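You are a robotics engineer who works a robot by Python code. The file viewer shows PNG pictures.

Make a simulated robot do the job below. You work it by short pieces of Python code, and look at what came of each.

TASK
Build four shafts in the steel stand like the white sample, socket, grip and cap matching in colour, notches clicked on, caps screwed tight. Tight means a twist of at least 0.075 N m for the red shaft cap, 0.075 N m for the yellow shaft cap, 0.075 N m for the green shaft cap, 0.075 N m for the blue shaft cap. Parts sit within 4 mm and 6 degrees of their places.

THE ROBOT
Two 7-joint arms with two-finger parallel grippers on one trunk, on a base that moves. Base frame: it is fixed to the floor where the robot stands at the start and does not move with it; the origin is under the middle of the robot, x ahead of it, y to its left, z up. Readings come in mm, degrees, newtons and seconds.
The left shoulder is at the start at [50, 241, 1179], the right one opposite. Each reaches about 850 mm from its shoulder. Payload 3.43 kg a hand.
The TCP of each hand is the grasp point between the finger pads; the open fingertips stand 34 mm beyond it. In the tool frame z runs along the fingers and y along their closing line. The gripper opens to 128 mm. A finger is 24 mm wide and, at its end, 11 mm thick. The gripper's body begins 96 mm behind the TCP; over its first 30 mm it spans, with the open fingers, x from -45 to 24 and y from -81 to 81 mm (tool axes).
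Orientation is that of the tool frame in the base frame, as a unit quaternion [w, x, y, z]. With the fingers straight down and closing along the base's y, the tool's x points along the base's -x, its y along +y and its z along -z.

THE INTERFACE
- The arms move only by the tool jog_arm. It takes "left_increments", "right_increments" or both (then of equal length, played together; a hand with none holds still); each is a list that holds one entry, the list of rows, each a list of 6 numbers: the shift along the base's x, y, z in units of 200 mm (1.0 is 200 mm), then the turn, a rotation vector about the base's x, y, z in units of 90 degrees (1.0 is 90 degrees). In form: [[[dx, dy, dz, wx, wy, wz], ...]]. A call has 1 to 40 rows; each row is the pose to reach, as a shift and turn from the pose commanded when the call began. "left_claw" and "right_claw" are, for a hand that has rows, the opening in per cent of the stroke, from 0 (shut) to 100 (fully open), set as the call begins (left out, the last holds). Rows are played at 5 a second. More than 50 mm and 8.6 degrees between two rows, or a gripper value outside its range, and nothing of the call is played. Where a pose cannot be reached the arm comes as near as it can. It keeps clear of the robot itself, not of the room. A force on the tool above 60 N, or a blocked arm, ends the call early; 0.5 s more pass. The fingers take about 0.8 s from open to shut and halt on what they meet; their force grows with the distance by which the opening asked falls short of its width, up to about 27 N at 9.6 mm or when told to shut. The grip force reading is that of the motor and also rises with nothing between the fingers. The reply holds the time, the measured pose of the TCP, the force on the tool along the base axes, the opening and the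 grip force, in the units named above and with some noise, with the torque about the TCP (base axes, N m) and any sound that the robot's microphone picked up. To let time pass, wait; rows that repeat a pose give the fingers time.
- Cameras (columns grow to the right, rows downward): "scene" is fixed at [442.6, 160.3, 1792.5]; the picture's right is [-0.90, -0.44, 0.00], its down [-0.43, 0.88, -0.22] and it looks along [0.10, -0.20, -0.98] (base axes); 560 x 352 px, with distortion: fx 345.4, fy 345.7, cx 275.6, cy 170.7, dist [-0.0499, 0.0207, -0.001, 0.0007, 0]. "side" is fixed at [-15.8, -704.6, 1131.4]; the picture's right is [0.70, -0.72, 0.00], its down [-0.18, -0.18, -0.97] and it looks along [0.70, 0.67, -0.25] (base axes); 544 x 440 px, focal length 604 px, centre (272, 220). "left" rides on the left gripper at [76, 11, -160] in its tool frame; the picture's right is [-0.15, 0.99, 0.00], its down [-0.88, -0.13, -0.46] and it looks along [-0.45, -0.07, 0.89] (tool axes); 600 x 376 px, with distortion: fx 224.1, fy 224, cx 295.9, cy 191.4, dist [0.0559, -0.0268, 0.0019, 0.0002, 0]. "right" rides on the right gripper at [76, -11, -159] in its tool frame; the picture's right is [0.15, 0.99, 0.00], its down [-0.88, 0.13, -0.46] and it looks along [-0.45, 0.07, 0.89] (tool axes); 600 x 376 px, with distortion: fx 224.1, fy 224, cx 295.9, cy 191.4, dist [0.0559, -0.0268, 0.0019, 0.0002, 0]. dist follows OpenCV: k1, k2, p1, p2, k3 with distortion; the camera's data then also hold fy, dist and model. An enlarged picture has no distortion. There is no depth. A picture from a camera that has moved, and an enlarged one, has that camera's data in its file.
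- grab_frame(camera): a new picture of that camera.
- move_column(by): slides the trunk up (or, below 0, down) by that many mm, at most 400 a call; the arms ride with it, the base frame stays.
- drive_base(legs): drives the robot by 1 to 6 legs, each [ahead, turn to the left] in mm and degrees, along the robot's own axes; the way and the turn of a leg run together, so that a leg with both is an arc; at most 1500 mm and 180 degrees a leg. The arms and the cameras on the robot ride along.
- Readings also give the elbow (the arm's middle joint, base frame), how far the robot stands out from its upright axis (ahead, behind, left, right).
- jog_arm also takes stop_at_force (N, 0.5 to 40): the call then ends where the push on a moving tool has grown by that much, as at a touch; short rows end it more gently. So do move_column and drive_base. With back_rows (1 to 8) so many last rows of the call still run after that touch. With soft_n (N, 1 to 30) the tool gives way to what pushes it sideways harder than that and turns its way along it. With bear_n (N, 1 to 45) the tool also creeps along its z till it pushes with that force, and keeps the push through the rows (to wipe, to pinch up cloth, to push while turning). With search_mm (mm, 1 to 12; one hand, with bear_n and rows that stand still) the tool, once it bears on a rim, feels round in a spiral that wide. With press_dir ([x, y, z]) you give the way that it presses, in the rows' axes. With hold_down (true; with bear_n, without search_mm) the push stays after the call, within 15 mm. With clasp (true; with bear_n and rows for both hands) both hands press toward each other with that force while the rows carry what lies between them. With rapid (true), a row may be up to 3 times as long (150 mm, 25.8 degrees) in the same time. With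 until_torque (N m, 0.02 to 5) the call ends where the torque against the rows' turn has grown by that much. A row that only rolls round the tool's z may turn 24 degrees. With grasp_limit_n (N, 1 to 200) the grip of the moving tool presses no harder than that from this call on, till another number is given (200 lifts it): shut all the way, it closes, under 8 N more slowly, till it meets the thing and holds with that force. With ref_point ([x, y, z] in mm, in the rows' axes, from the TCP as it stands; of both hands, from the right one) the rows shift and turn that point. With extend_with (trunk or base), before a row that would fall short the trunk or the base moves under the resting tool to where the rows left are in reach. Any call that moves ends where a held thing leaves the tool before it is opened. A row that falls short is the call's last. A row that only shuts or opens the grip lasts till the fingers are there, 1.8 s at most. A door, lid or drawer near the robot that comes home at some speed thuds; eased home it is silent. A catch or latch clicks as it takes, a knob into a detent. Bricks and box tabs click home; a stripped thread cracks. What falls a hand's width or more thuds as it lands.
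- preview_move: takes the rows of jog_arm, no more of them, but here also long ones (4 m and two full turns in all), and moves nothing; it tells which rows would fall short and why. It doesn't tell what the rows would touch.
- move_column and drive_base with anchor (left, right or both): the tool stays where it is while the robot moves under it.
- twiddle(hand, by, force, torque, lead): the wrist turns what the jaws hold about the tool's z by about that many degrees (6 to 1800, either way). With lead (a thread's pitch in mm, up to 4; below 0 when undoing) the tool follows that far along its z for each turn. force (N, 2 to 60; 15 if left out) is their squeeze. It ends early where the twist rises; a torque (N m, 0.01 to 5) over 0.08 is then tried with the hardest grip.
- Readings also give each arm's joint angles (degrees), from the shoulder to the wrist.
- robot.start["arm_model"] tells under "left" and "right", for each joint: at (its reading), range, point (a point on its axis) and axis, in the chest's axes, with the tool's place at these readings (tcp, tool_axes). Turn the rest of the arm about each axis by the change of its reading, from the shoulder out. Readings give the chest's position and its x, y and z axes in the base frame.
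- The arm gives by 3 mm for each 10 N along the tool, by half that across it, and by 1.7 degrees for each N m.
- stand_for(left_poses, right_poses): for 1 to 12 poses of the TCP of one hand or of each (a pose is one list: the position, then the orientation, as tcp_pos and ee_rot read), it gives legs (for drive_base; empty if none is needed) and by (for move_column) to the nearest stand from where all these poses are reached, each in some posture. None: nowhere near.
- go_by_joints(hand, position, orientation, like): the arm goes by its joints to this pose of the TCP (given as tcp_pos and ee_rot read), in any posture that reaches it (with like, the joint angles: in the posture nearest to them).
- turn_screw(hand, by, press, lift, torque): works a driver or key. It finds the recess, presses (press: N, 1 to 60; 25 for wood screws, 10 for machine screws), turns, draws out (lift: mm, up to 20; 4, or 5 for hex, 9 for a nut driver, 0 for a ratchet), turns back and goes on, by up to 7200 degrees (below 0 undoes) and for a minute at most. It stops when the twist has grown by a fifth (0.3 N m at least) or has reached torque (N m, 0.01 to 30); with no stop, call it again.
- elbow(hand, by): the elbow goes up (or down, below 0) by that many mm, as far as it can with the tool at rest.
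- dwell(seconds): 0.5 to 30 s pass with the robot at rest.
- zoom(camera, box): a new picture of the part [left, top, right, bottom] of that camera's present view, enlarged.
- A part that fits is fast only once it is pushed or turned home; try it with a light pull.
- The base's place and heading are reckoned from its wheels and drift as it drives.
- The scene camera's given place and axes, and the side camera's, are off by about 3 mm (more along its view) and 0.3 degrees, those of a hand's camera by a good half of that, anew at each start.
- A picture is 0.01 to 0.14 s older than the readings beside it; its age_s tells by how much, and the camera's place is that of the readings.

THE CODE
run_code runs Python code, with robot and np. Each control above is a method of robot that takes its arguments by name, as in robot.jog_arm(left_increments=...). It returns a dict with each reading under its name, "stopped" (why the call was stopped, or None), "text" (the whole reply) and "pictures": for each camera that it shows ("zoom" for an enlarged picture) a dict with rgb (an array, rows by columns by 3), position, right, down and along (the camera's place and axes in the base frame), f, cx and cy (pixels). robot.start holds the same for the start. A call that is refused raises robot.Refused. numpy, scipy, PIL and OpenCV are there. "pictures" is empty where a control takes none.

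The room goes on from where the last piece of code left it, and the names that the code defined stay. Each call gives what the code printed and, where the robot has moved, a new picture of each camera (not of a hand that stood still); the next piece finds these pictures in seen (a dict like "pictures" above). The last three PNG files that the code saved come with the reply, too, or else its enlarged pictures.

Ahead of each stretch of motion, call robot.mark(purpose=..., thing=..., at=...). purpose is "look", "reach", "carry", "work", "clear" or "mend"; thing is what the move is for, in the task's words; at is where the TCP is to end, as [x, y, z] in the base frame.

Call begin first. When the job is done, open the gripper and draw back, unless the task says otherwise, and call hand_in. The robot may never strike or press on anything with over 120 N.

Request:
begin()

```text
The code runs in /workdir/runs/start0.
clock: 0.0
left_tcp_pos: [438.3, 49.5, 1073.2]
left_ee_rot: [0.001, -0.001, 1.0, 0.0]
left_wrist_force: [-0.2, 0.1, 0.0]
left_ft_torque: [0.02, -0.01, 0.02]
left_gripper_width: 127.7
left_grasp_force: 0.1
left_joint angles: [121.2, 18.4, -106.2, 92.2, 119.3, -84.2, 68.1]
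left_elbow: [309.7, 322.3, 1330.1]
right_tcp_pos: [298.4, -221.7, 1061.7]
right_ee_rot: [0.0, -0.001, 1.0, 0.0]
right_wrist_force: [-0.9, 0.4, -1.1]
right_ft_torque: [0.03, -0.01, 0.01]
right_gripper_width: 128.1
right_grasp_force: 0.0
right_joint angles: [-17.7, 133.8, 36.9, 133.6, -51.0, 70.5, -122.2]
right_elbow: [132.3, -454.3, 1386.8]
trunk travel left (down, up): [-350.0, 51.0]
robot x, y, heading: [-1.4, -2.9, -0.1]
stands out: [483.0, 280.0, 385.0, 528.0]
chest position: [0.1, -0.3, 1177.9]
chest axes: [[1.0, 0.0, 0.0], [0.0, 1.0, 0.0], [0.0, 0.0, 1.0]]
at 0 s; pictures: scene, right, left, side
```

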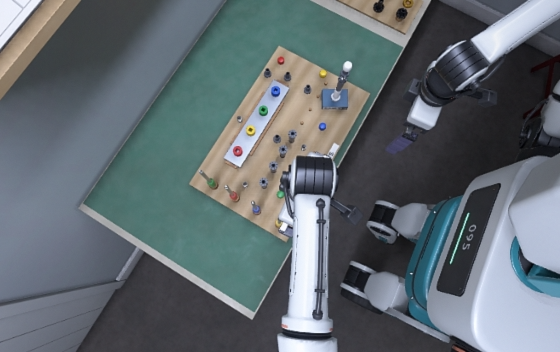

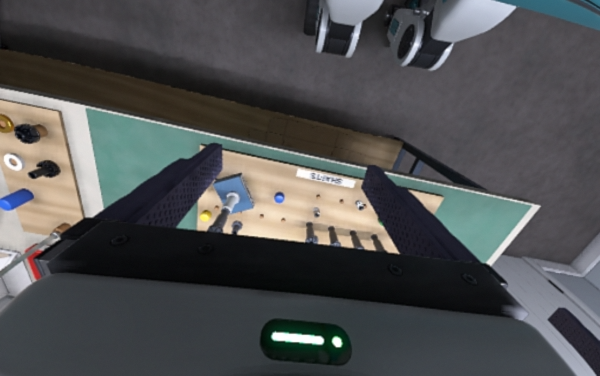

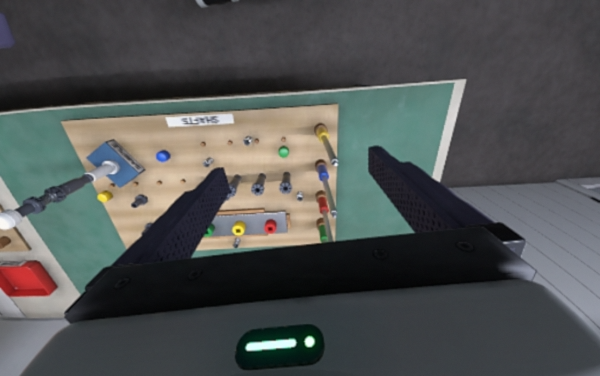

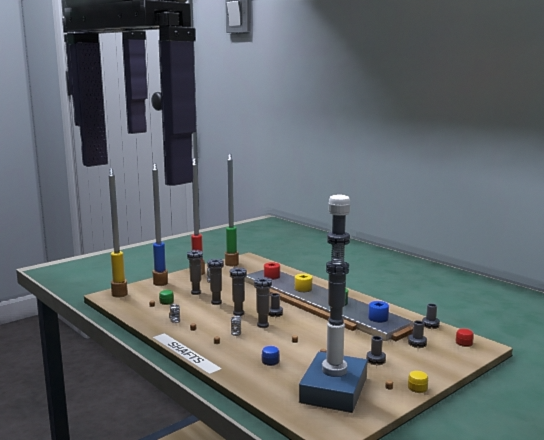

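```python
import numpy as np, json
from PIL import Image
print(robot.start.keys())
print(json.dumps(robot.start["arm_model"], default=lambda o: np.asarray(o).tolist())[:3000])
def sv(p,name,scale=1):
    im=Image.fromarray(np.asarray(p['rgb']).astype(np.uint8))
    if scale!=1: im=im.resize((int(im.width*scale),int(im.height*scale)),Image.LANCZOS)
    im.save(name)
z1=robot.zoom(camera="side",box=[290,180,400,420])
print(z1['text'])
print({k:(v if k!='rgb' else v.shape) for k,v in z1['pictures']['zoom'].items()})
sv(z1['pictures']['zoom'],'a.png')
z2=robot.zoom(camera="side",box=[90,140,300,340])
sv(z2['pictures']['zoom'],'b.png')
z3=robot.zoom(camera="scene",box=[180,40,380,250])
sv(z3['pictures']['zoom'],'c.png')
```

```text
dict_keys(['stopped', 'text', 'clock', 'left_tcp_pos', 'left_ee_rot', 'left_wrist_force', 'left_ft_torque', 'left_gripper_width', 'left_grasp_force', 'left_joint angles', 'left_elbow', 'right_tcp_pos', 'right_ee_rot', 'right_wrist_force', 'right_ft_torque', 'right_gripper_width', 'right_grasp_force', 'right_joint angles', 'right_elbow', 'trunk travel left (down, up)', 'robot x, y, heading', 'stands out', 'chest position', 'chest axes', 'pictures', 'arm_model'])
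{"left": {"at": [121.19, 18.39, -106.16, 92.19, 119.33, -84.22, 68.14], "range": [[-66.0, 170.0], [-23.0, 147.0], [-147.0, 147.0], [2.0, 144.0], [-164.0, 164.0], [-115.0, 115.0], [-172.0, 172.0]], "point": [[50.0, 176.7, 0.0], [50.0, 241.1, 0.0], [125.5, 270.5, 45.7], [309.7, 320.7, 150.7], [362.0, 237.7, 150.9], [437.9, 49.5, 130.5], [437.9, 49.5, 75.5]], "axis": [[0.0, -1.0, 0.0], [-0.5179, 0.0, 0.8555], [-0.8118, -0.3155, -0.4914], [0.4223, 0.2641, -0.8671], [-0.372, 0.9228, 0.0999], [-0.9275, -0.3738, -0.0006], [-0.0009, 0.0006, 1.0]], "slides": [false, false, false, false, false, false, false], "tcp": [438.1, 49.4, -105.5], "tool_axes": [[-1.0, -0.0016, -0.0009], [-0.0016, 1.0, -0.0006], [0.0009, -0.0006, -1.0]]}, "right": {"at": [-17.72, 133.81, 36.85, 133.59, -50.95, 70.49, -122.15], "range": [[-66.0, 170.0], [-23.0, 147.0], [-147.0, 147.0], [2.0, 144.0], [-164.0, 164.0], [-115.0, 115.0], [-172.0, 172.0]], "point": [[50.0, -176.8, 0.0], [50.0, -241.2, 0.0], [69.6, -308.3, 61.3], [133.2, -456.5, 207.8], [196.8, -384.6, 187.8], [299.2, -221.8, 119.9], [299.3, -221.7, 64.9]], "axis": [[0.0, -1.0, 0.0], [-0.9525, 0.0, 0.3044], [0.2107, -0.7216, 0.6595], [-0.3955, 0.554, 0.7326], [0.5021, 0.7983, -0.3326], [-0.8464, 0.5325, 0.0003], [0.0006, 0.0015, -1.0]], "slides": [false, false, false, false, false, false, false], "tcp": [299.4, -221.4, -116.1], "tool_axes": [[-1.0, 0.0004, -0.0006], [0.0004, 1.0, 0.0015], [0.0006, 0.0015, -1.0]]}}
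1.83 times; it has an f, cx and cy of its own
{'position': array([ -15.8, -704.6, 1131.4]), 'right': array([ 0.6952, -0.7188,  0.    ]), 'down': array([-0.1821, -0.1761, -0.9674]), 'along': array([ 0.6954,  0.6725, -0.2534]), 'f': 1108.1, 'cx': 138.2, 'cy': 73.3, 'age_s': 0.094, 'rgb': (440, 544, 3)}
at 0 s; pictures: a.png, b.png, c.png
```

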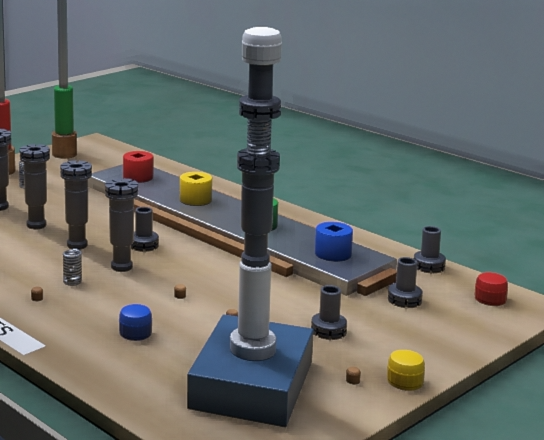

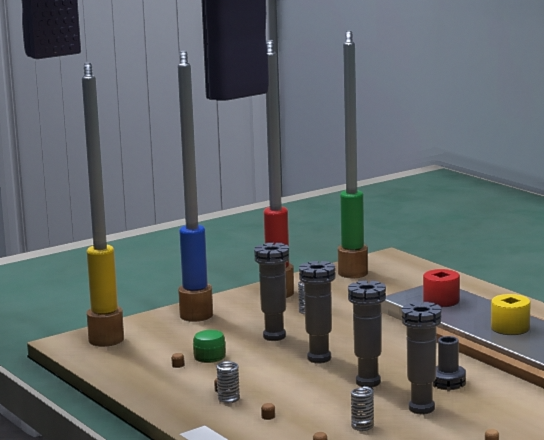

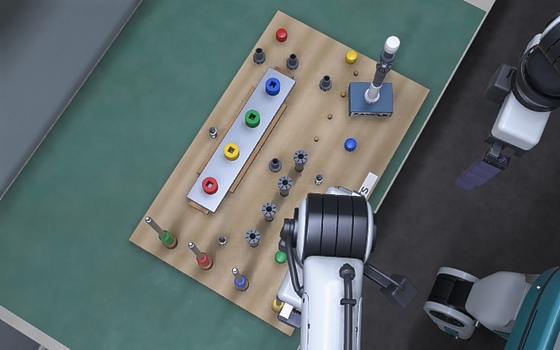

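```python
def Z(cam,box,name,scale=2):
    z=robot.zoom(camera=cam,box=box)['pictures']['zoom']
    sv(z,name,scale); return z
za=Z("side",[295,190,385,263],'a.png')
zb=Z("side",[295,245,385,318],'b.png')
zc=Z("side",[295,310,385,383],'c.png')
```

```text
at 0 s; pictures: a.png, b.png, c.png
```

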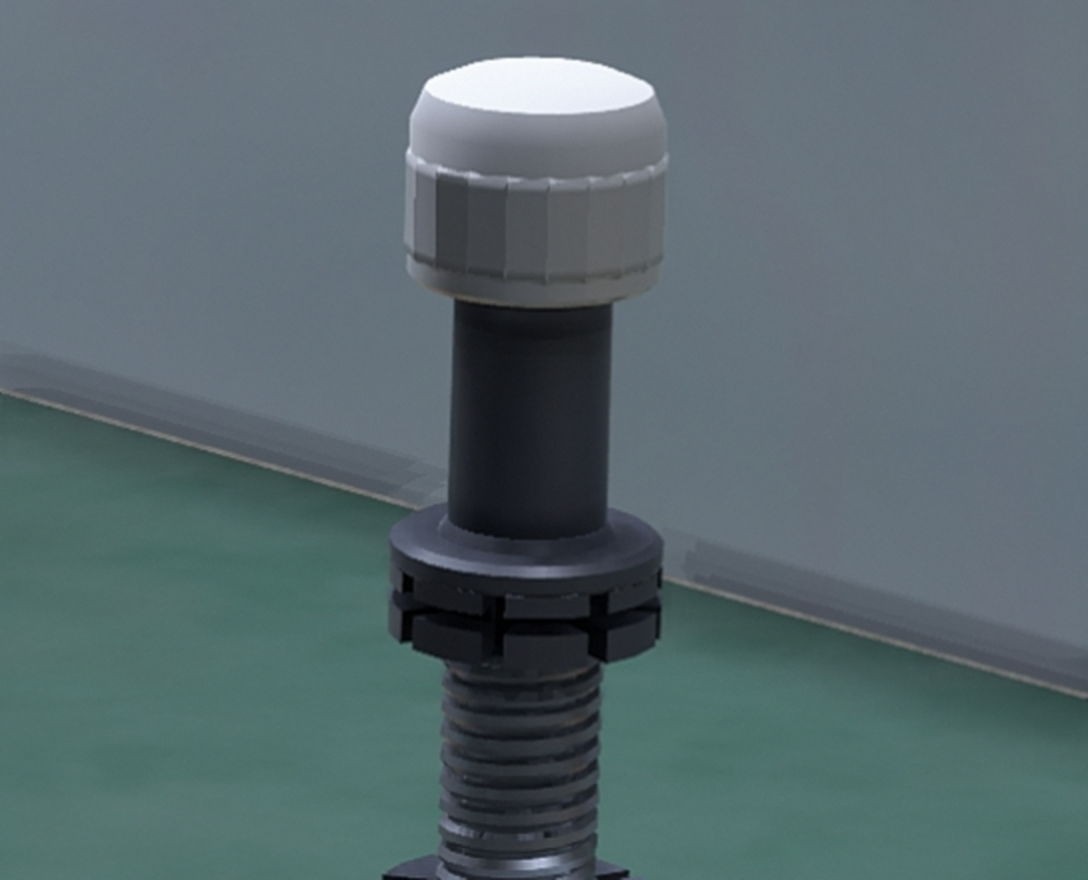

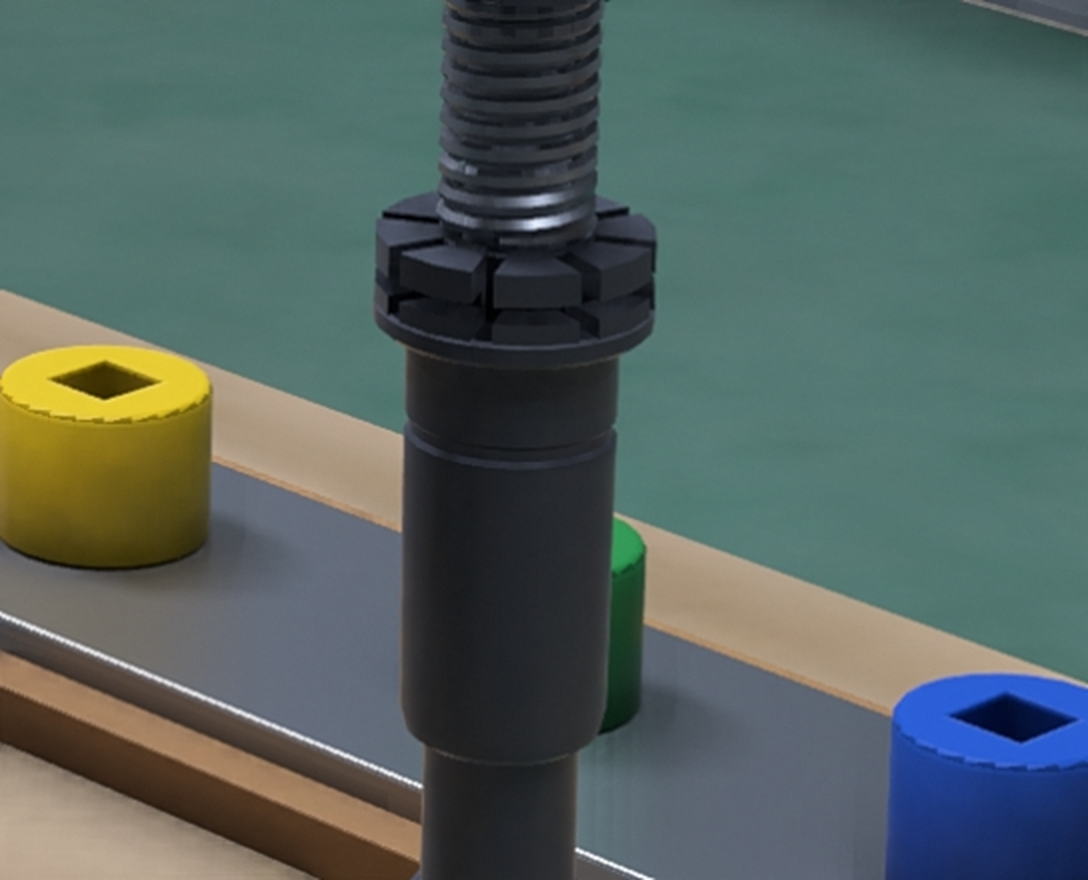

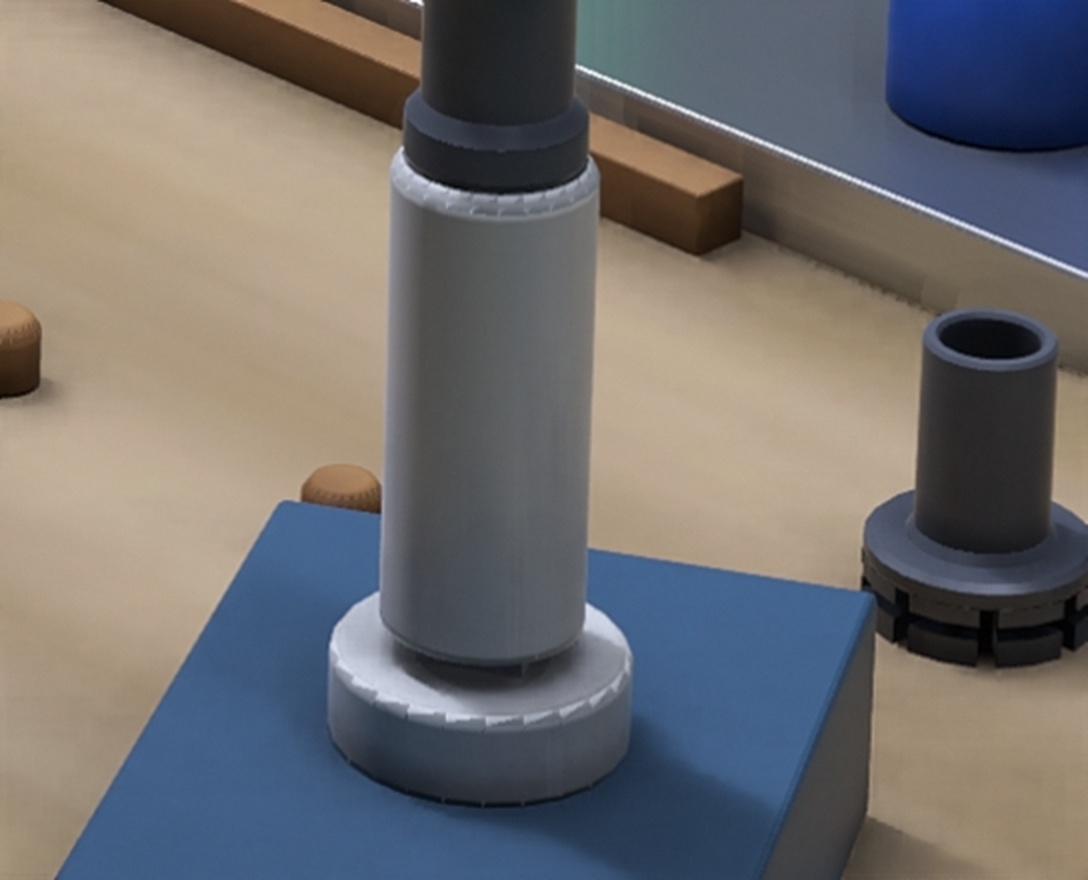

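```python
za=Z("side",[100,140,190,213],'a.png')
zb=Z("side",[100,235,190,308],'b.png')
zc=Z("side",[180,240,290,335],'c.png')
```

```text
at 0 s; pictures: a.png, b.png, c.png
```

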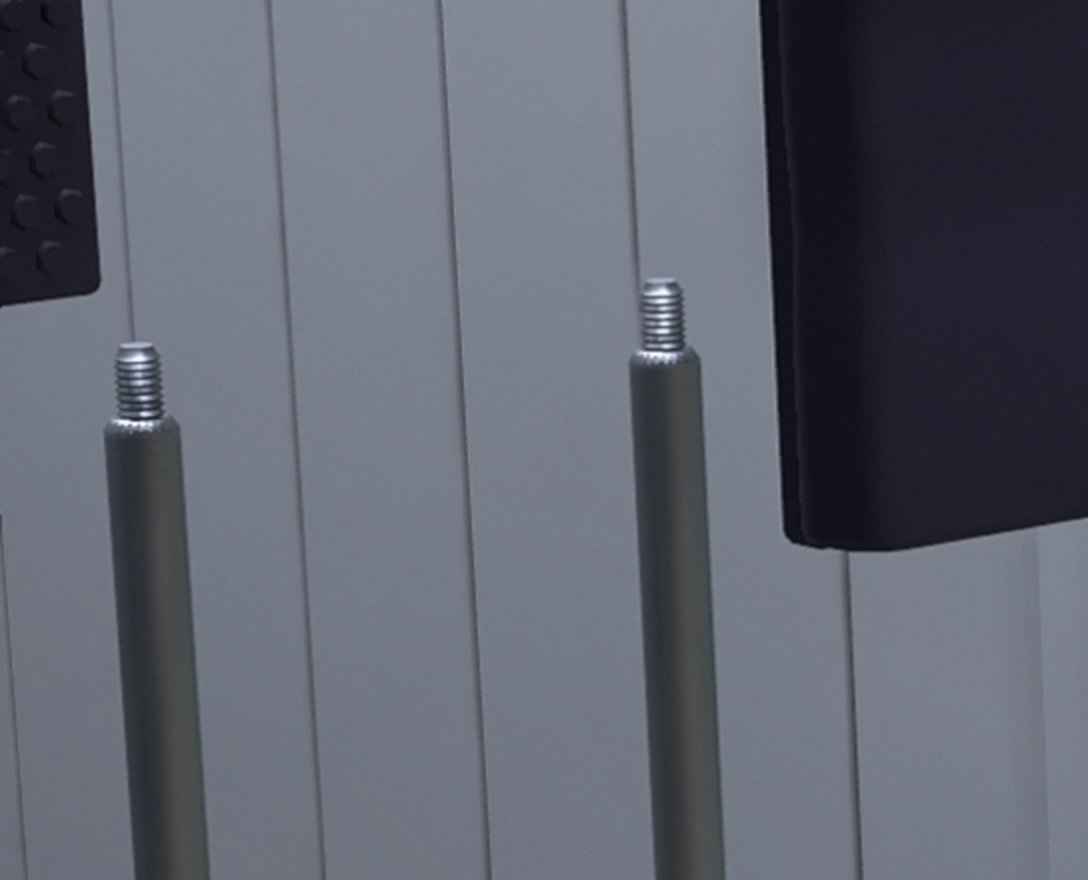

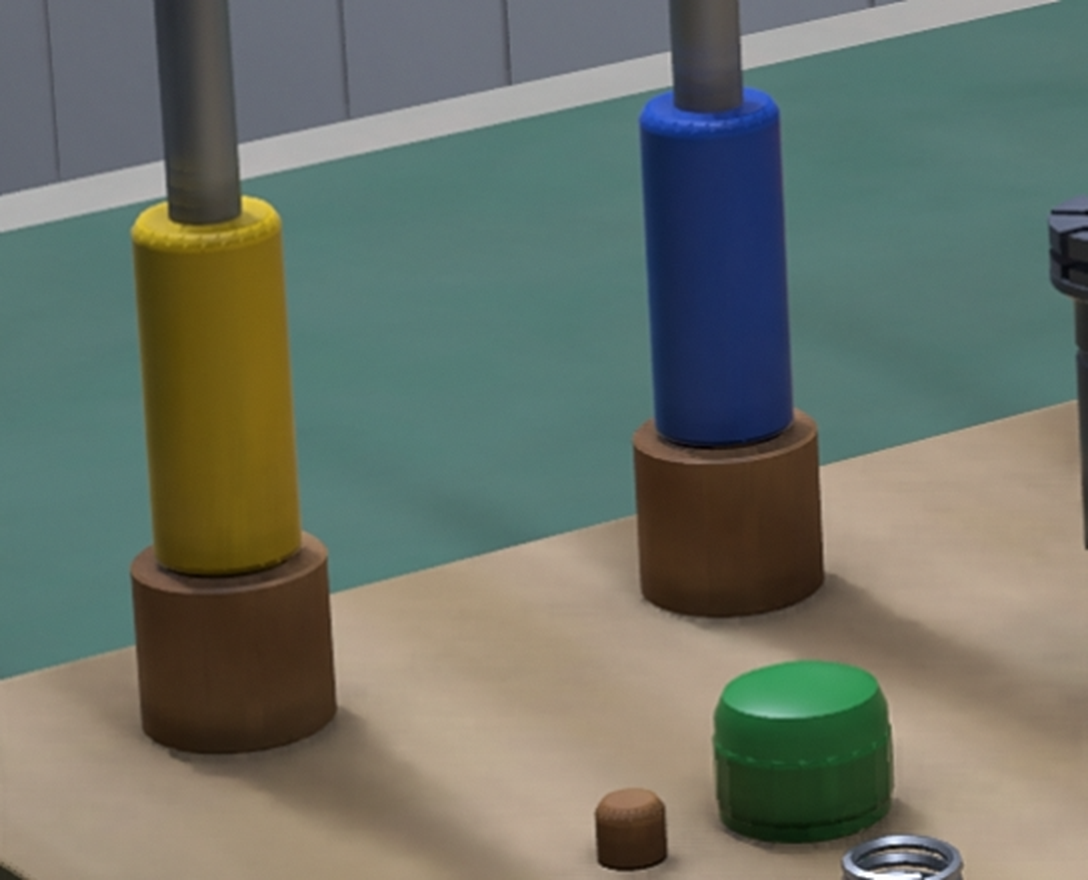

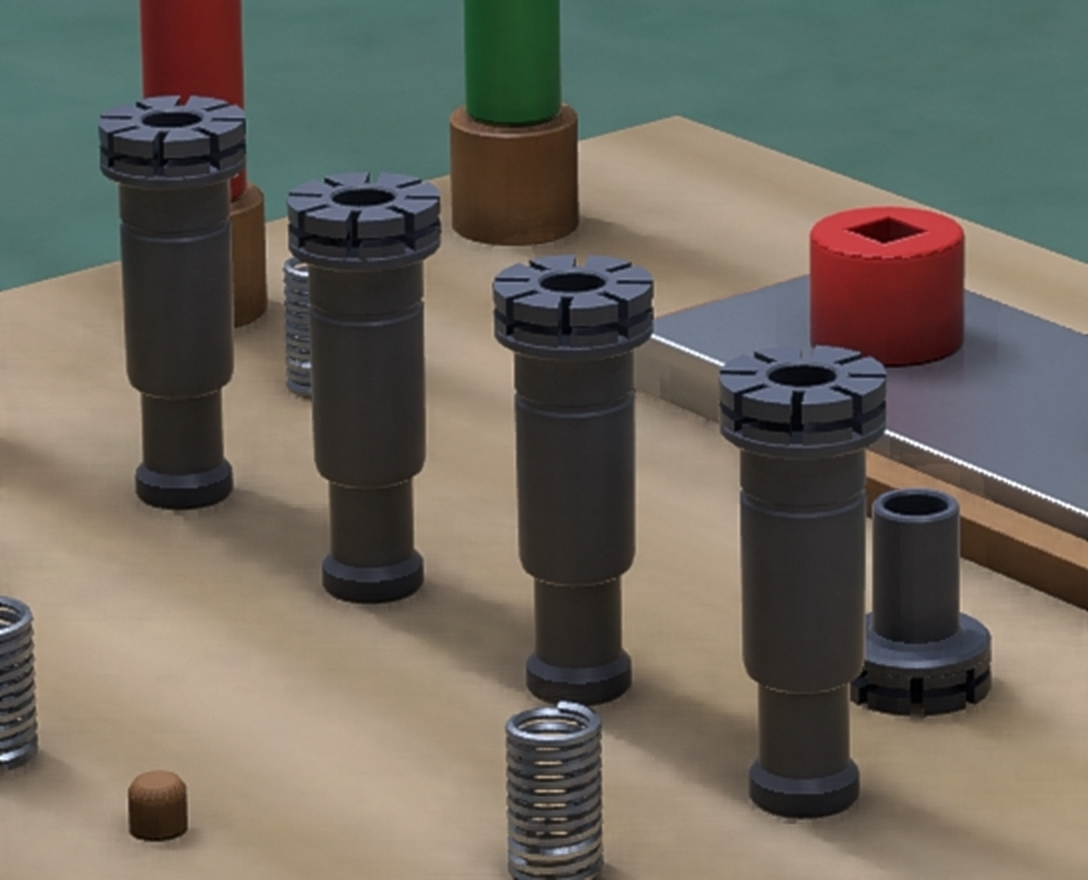

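```python
za=Z("scene",[215,70,308,128],'a.png')
zb=Z("scene",[215,118,308,176],'b.png')
zc=Z("scene",[195,160,300,226],'c.png')
```

```text
at 0 s; pictures: a.png, b.png, c.png
```

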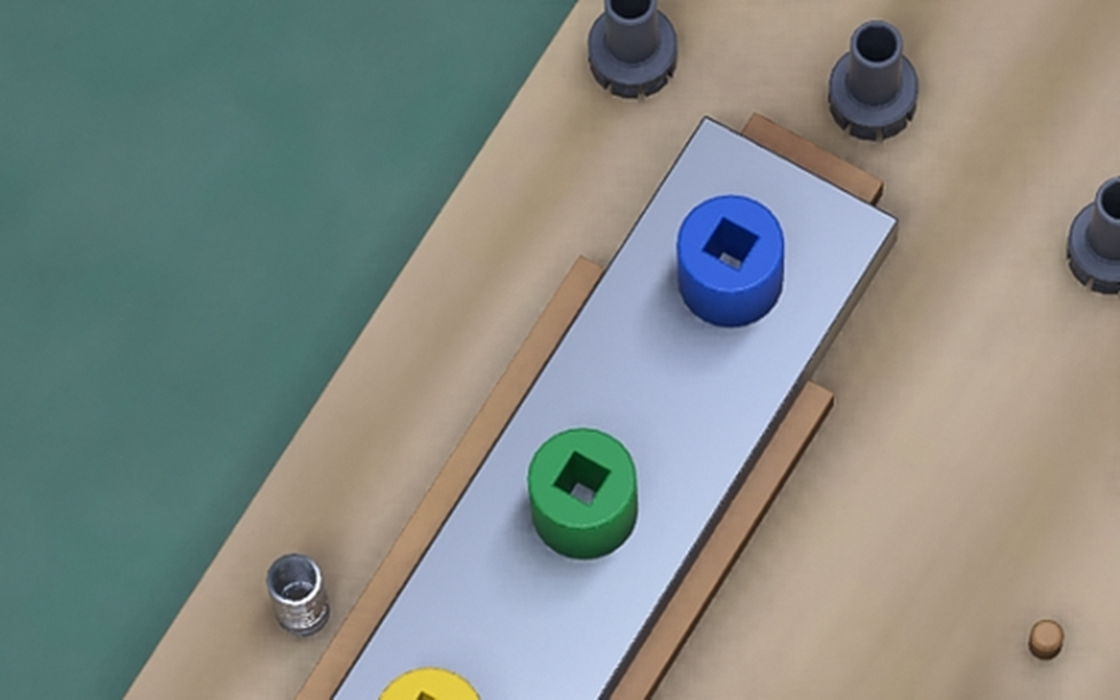

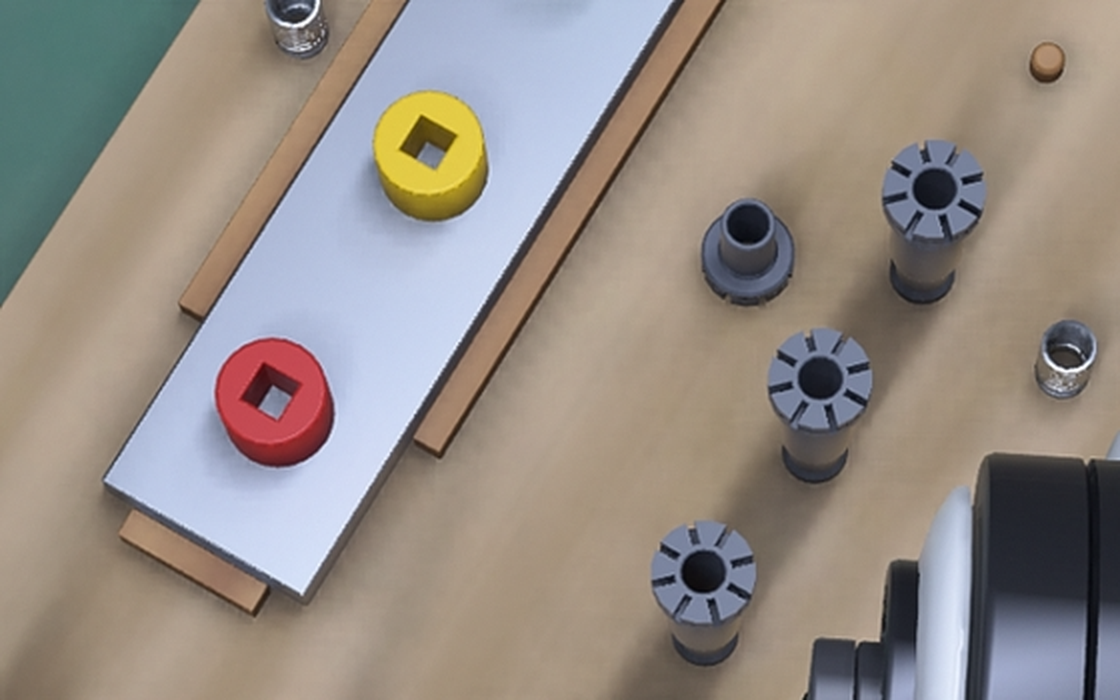

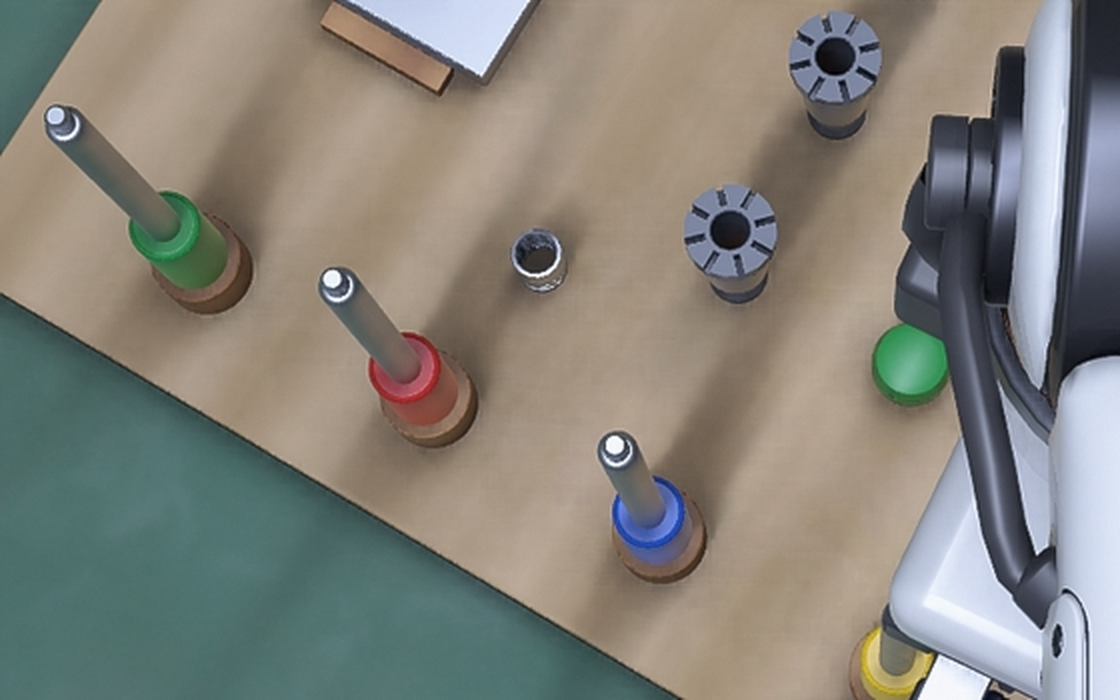

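```python
za=Z("left",[200,110,360,210],'a.png')
zb=Z("left",[200,170,360,270],'b.png')
zc=Z("left",[60,110,240,250],'c.png')
```

```text
at 0 s; pictures: a.png, b.png, c.png
```

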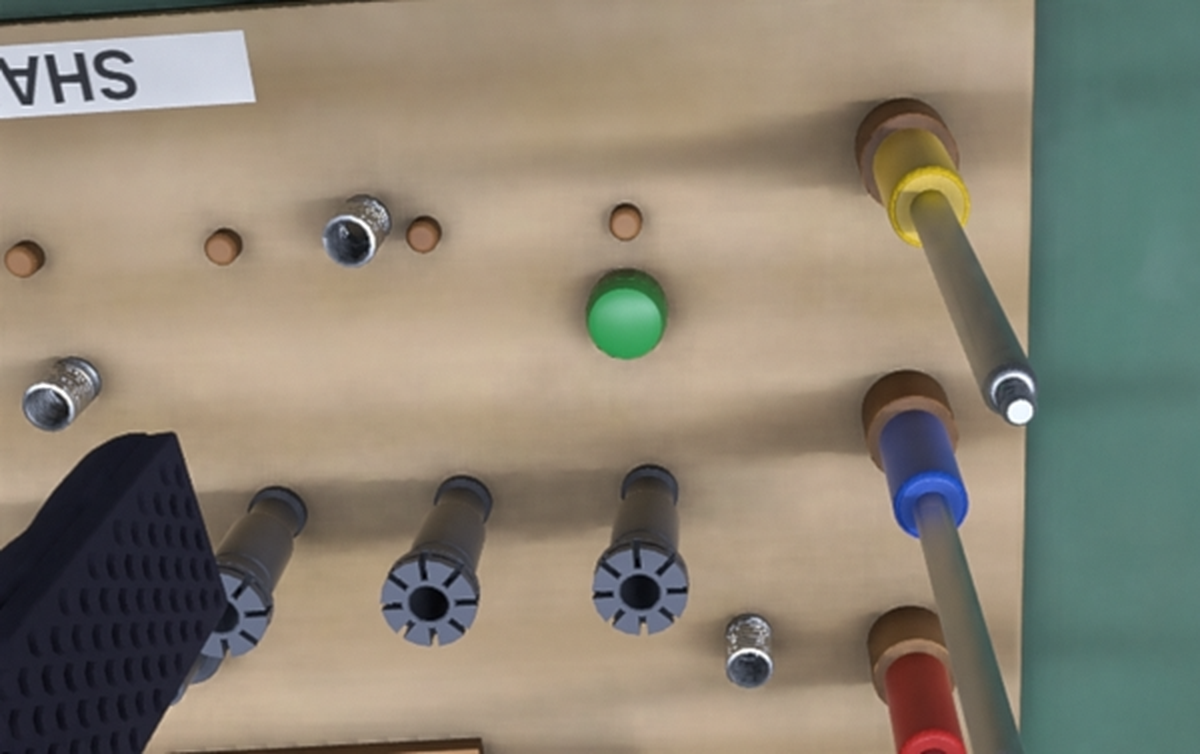

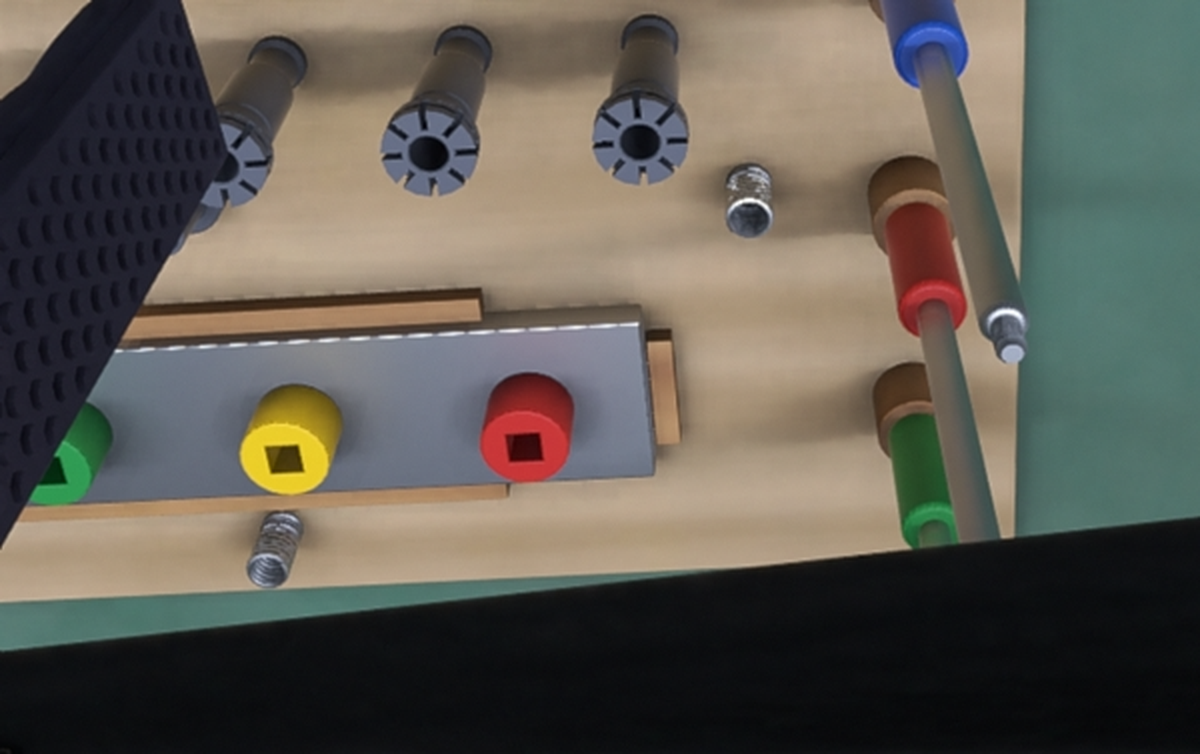

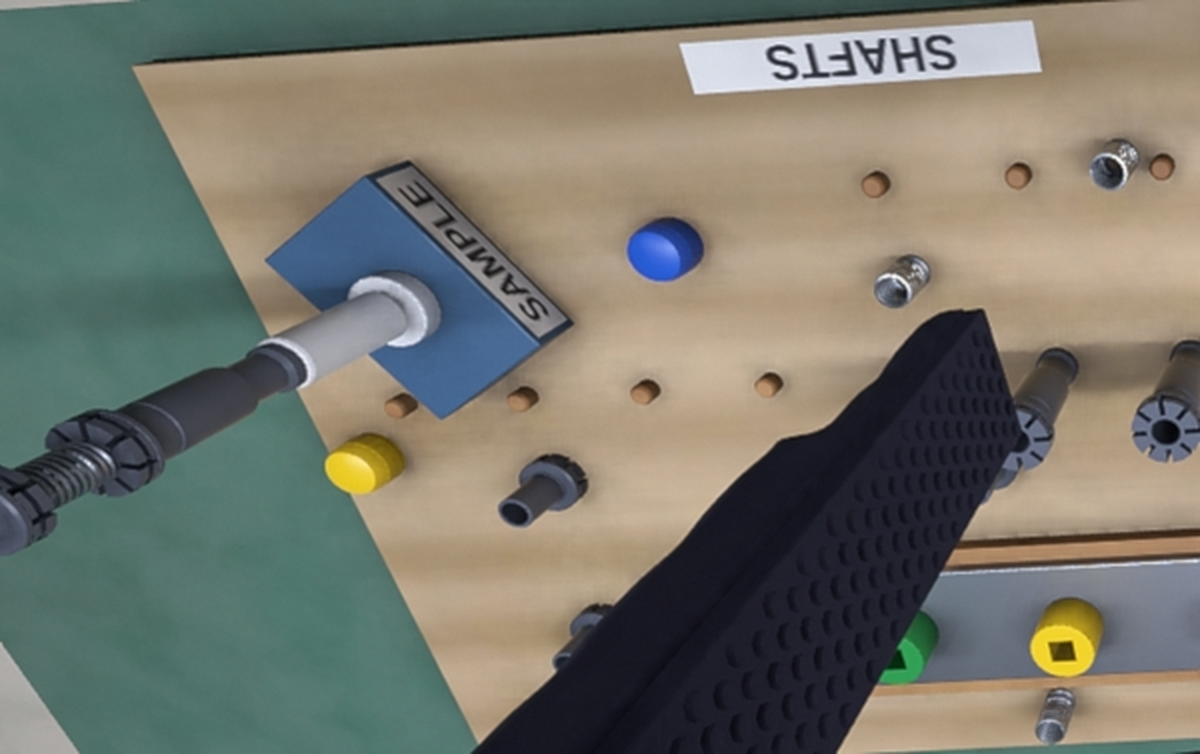

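```python
import time, cv2, pickle
from PIL import ImageDraw
from scipy.spatial.transform import Rotation as Rot
from scipy.optimize import least_squares
for k,p in robot.start['pictures'].items():
    print(k,{kk:(v if kk!='rgb' else v.shape) for kk,v in p.items()})
SIZE={'scene':(560,352),'side':(544,440),'left':(600,376),'right':(600,376)}
def mosaic(cam,box,zoom=6):
    W,H=SIZE[cam]; w=W/zoom; h=H/zoom
    l,t,r,b=box
    nx=max(1,int(np.ceil((r-l)/(w*0.88)))); ny=max(1,int(np.ceil((b-t)/(h*0.88))))
    xs=np.linspace(l,max(l,r-w),nx); ys=np.linspace(t,max(t,b-h),ny)
    tiles=[]
    for y in ys:
        for x in xs:
            bx=[int(round(x)),int(round(y)),min(W,int(round(x)+round(w))),min(H,int(round(y)+round(h)))]
            tiles.append(robot.zoom(camera=cam,box=bx)['pictures']['zoom'])
    return tiles
t0=time.time()
T_scene=mosaic('scene',[185,40,375,245])
print(time.time()-t0,len(T_scene))
for p in T_scene: print({kk:(v if kk!='rgb' else v.shape) for kk,v in p.items() if kk in('f','cx','cy','along','right','rgb')})
```

```text
scene {'position': array([ 442.6,  160.3, 1792.5]), 'right': array([-0.899 , -0.4379,  0.    ]), 'down': array([-0.4273,  0.8774, -0.2182]), 'along': array([ 0.0956, -0.1962, -0.9759]), 'f': 345.4, 'cx': 275.6, 'cy': 170.7, 'fy': 345.7, 'dist': array([-0.0499,  0.0207, -0.001 ,  0.0007,  0.    ]), 'model': 'radial', 'age_s': 0.067, 'rgb': (352, 560, 3)}
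right {'position': array([ 222.1, -233. , 1222. ]), 'right': array([-1.465e-01,  9.892e-01,  4.000e-04]), 'down': array([0.8803, 0.1302, 0.4562]), 'along': array([ 0.4513,  0.0671, -0.8899]), 'f': 224.1, 'cx': 295.9, 'cy': 191.4, 'fy': 224.0, 'dist': array([ 0.0559, -0.0268,  0.0019,  0.0002,  0.    ]), 'model': 'radial', 'age_s': 0.045, 'rgb': (376, 600, 3)}
left {'position': array([ 361.8,   59.6, 1232.9]), 'right': array([ 1.445e-01,  9.895e-01, -2.000e-04]), 'down': array([ 0.881 , -0.1285,  0.4554]), 'along': array([ 0.4505, -0.066 , -0.8903]), 'f': 224.1, 'cx': 295.9, 'cy': 191.4, 'fy': 224.0, 'dist': array([ 0.0559, -0.0268,  0.0019,  0.0002,  0.    ]), 'model': 'radial', 'age_s': 0.02, 'rgb': (376, 600, 3)}
side {'position': array([ -15.8, -704.6, 1131.4]), 'right': array([ 0.6952, -0.7188,  0.    ]), 'down': array([-0.1821, -0.1761, -0.9674]), 'along': array([ 0.6954,  0.6725, -0.2534]), 'f': 604.4, 'cx': 272.0, 'cy': 220.0, 'age_s': 0.094, 'rgb': (440, 544, 3)}
8.685039758682251 12
{'right': array([-0.899 , -0.4379,  0.    ]), 'along': array([ 0.0956, -0.1962, -0.9759]), 'f': 2013.2, 'cx': 539.5, 'cy': 768.1, 'rgb': (350, 560, 3)}
{'right': array([-0.899 , -0.4379,  0.    ]), 'along': array([ 0.0956, -0.1962, -0.9759]), 'f': 2024.8, 'cx': 257.1, 'cy': 770.5, 'rgb': (350, 560, 3)}
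{'right': array([-0.899 , -0.4379,  0.    ]), 'along': array([ 0.0956, -0.1962, -0.9759]), 'f': 2016.1, 'cx': -31.4, 'cy': 768.7, 'rgb': (350, 560, 3)}
{'right': array([-0.899 , -0.4379,  0.    ]), 'along': array([ 0.0956, -0.1962, -0.9759]), 'f': 2036.4, 'cx': 541.5, 'cy': 483.9, 'rgb': (350, 560, 3)}
{'right': array([-0.899 , -0.4379,  0.    ]), 'along': array([ 0.0956, -0.1962, -0.9759]), 'f': 2045.2, 'cx': 256.9, 'cy': 484.4, 'rgb': (350, 560, 3)}
{'right': array([-0.899 , -0.4379,  0.    ]), 'along': array([ 0.0956, -0.1962, -0.9759]), 'f': 2036.4, 'cx': -33.6, 'cy': 483.9, 'rgb': (350, 560, 3)}
{'right': array([-0.899 , -0.4379,  0.    ]), 'along': array([ 0.0956, -0.1962, -0.9759]), 'f': 2042.2, 'cx': 541.8, 'cy': 193.8, 'rgb': (350, 560, 3)}
{'right': array([-0.899 , -0.4379,  0.    ]), 'along': array([ 0.0956, -0.1962, -0.9759]), 'f': 2048.2, 'cx': 256.8, 'cy': 193.9, 'rgb': (350, 560, 3)}
{'right': array([-0.899 , -0.4379,  0.    ]), 'along': array([ 0.0956, -0.1962, -0.9759]), 'f': 2042.2, 'cx': -34.0, 'cy': 193.8, 'rgb': (350, 560, 3)}
{'right': array([-0.899 , -0.4379,  0.    ]), 'along': array([ 0.0956, -0.1962, -0.9759]), 'f': 2033.5, 'cx': 541.4, 'cy': -90.1, 'rgb': (350, 560, 3)}
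{'right': array([-0.899 , -0.4379,  0.    ]), 'along': array([ 0.0956, -0.1962, -0.9759]), 'f': 2039.3, 'cx': 257.0, 'cy': -90.4, 'rgb': (350, 560, 3)}
{'right': array([-0.899 , -0.4379,  0.    ]), 'along': array([ 0.0956, -0.1962, -0.9759]), 'f': 2033.5, 'cx': -33.4, 'cy': -90.1, 'rgb': (350, 560, 3)}
at 0 s; pictures: 026_zoom.png, 027_zoom.png, 028_zoom.png
```

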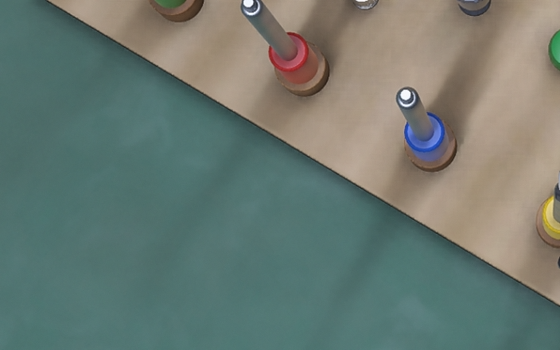

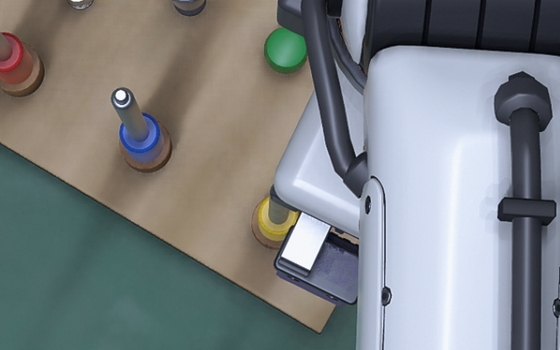

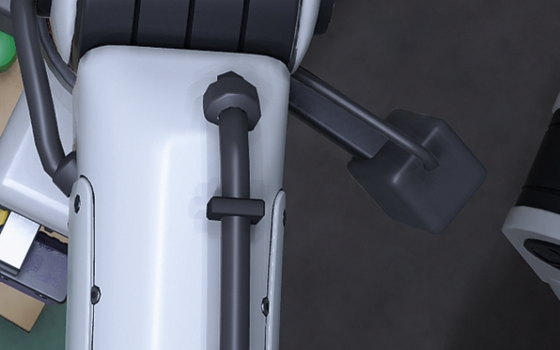

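```python
def stitch(tiles,f=None):
    if f is None: f=float(np.median([p['f'] for p in tiles]))
    ext=[]
    for p in tiles:
        h,w=p['rgb'].shape[:2]
        ext.append([(0-p['cx'])/p['f'],(0-p['cy'])/p['f'],(w-1-p['cx'])/p['f'],(h-1-p['cy'])/p['f']])
    ext=np.array(ext); x0,y0=ext[:,0].min(),ext[:,1].min(); x1,y1=ext[:,2].max(),ext[:,3].max()
    W=int((x1-x0)*f)+1; H=int((y1-y0)*f)+1; cx=-x0*f; cy=-y0*f
    acc=np.zeros((H,W,3),np.float32); ws=np.zeros((H,W),np.float32)
    for p in tiles:
        h,w=p['rgb'].shape[:2]; s=p['f']/f
        M=np.array([[s,0,p['cx']-s*cx],[0,s,p['cy']-s*cy]])
        im=cv2.warpAffine(p['rgb'].astype(np.float32),M,(W,H),flags=cv2.INTER_CUBIC|cv2.WARP_INVERSE_MAP,borderMode=cv2.BORDER_REPLICATE)
        yy,xx=np.mgrid[:h,:w]; wt=(np.minimum(np.minimum(xx+1,w-xx),np.minimum(yy+1,h-yy)).astype(np.float32))
        wt=cv2.warpAffine(wt,M,(W,H),flags=cv2.INTER_LINEAR|cv2.WARP_INVERSE_MAP)
        acc+=im*wt[...,None]; ws+=wt
    out=np.clip(acc/np.maximum(ws,1e-6)[...,None],0,255).astype(np.uint8)
    q={k:np.mean([p[k] for p in tiles],axis=0) for k in('position','right','down','along')}
    q.update(rgb=out,f=f,cx=cx,cy=cy); return q
M={}
M['scene']=stitch(T_scene)
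M['side']=stitch(mosaic('side',[75,145,520,440]))
M['left']=stitch(mosaic('left',[0,95,350,260]))
M['right']=stitch(mosaic('right',[190,140,450,260]))
for k in M: print(k,M[k]['rgb'].shape,M[k]['f'],M[k]['cx'],M[k]['cy'],M[k]['position'])
pickle.dump(M,open('M0.pkl','wb'))
sv(M['scene'],'a.png'); sv(M['left'],'b.png'); sv(M['right'],'c.png')
```

```text
scene (1217, 1143, 3) 2036.4 545.7171666997814 776.9515398370753 [ 442.6  160.3 1792.5]
side (1765, 2660, 3) 3613.4 1177.7 450.2 [ -15.8 -704.6 1131.4]
left (993, 2090, 3) 1345.95 1765.1143366564418 583.1761886503068 [ 361.8   59.6 1232.9]
right (717, 1547, 3) 1344.7 632.4287491618863 307.84944498249274 [ 222.1 -233.  1222. ]
at 0 s; pictures: a.png, c.png
```

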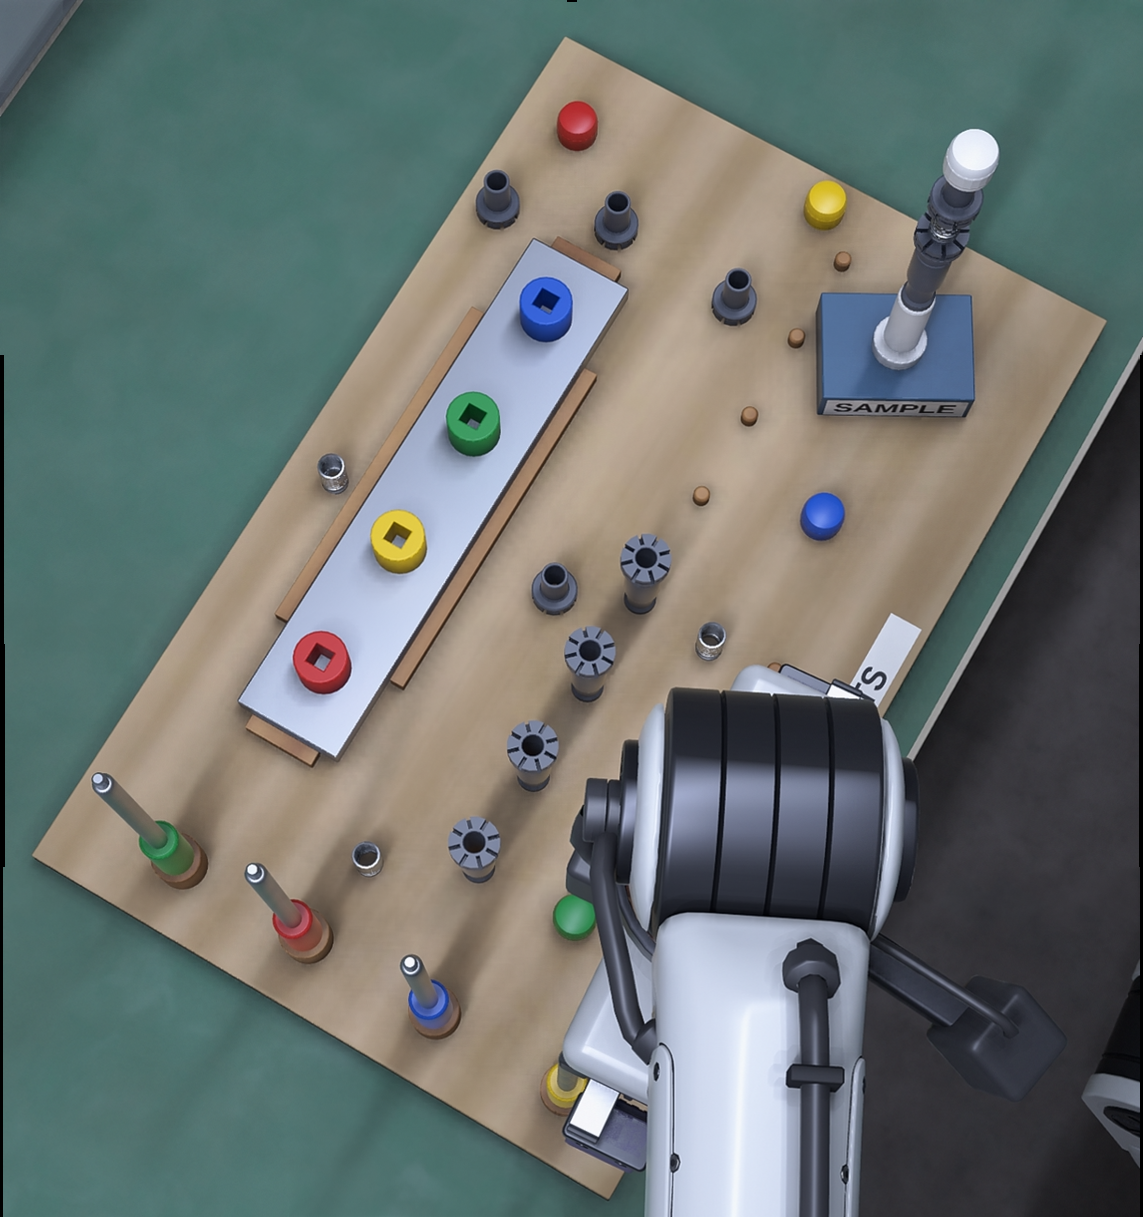

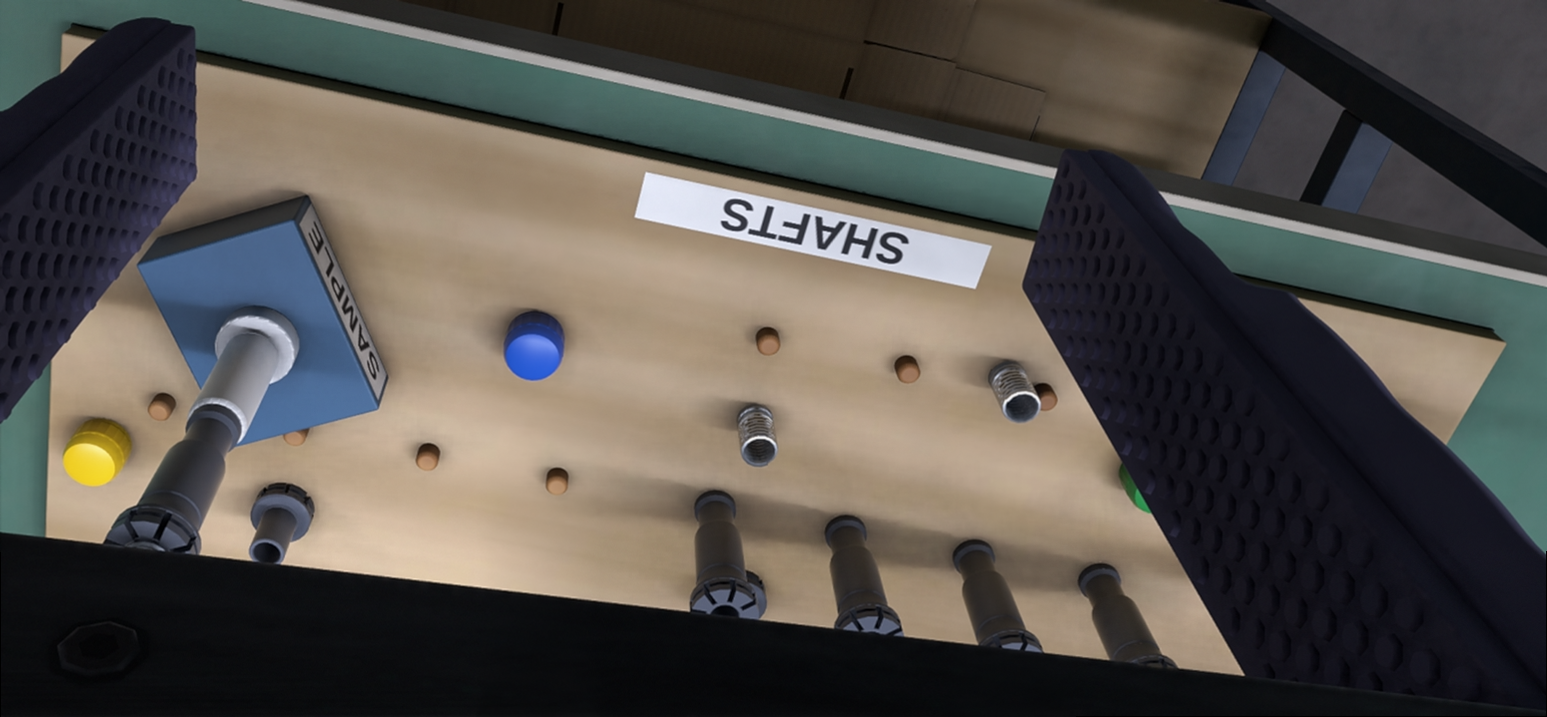

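```python
def crop(p,box,name,scale=1):
    im=Image.fromarray(p['rgb']).crop(box)
    if scale!=1: im=im.resize((int(im.width*scale),int(im.height*scale)),Image.LANCZOS)
    im.save(name)
crop(M['side'],(0,0,1400,1400),'a.png')
crop(M['side'],(1260,250,2660,1765),'b.png')
crop(M['left'],(700,0,2090,993),'c.png')
```

```text
at 0 s; pictures: a.png, b.png, c.png
```

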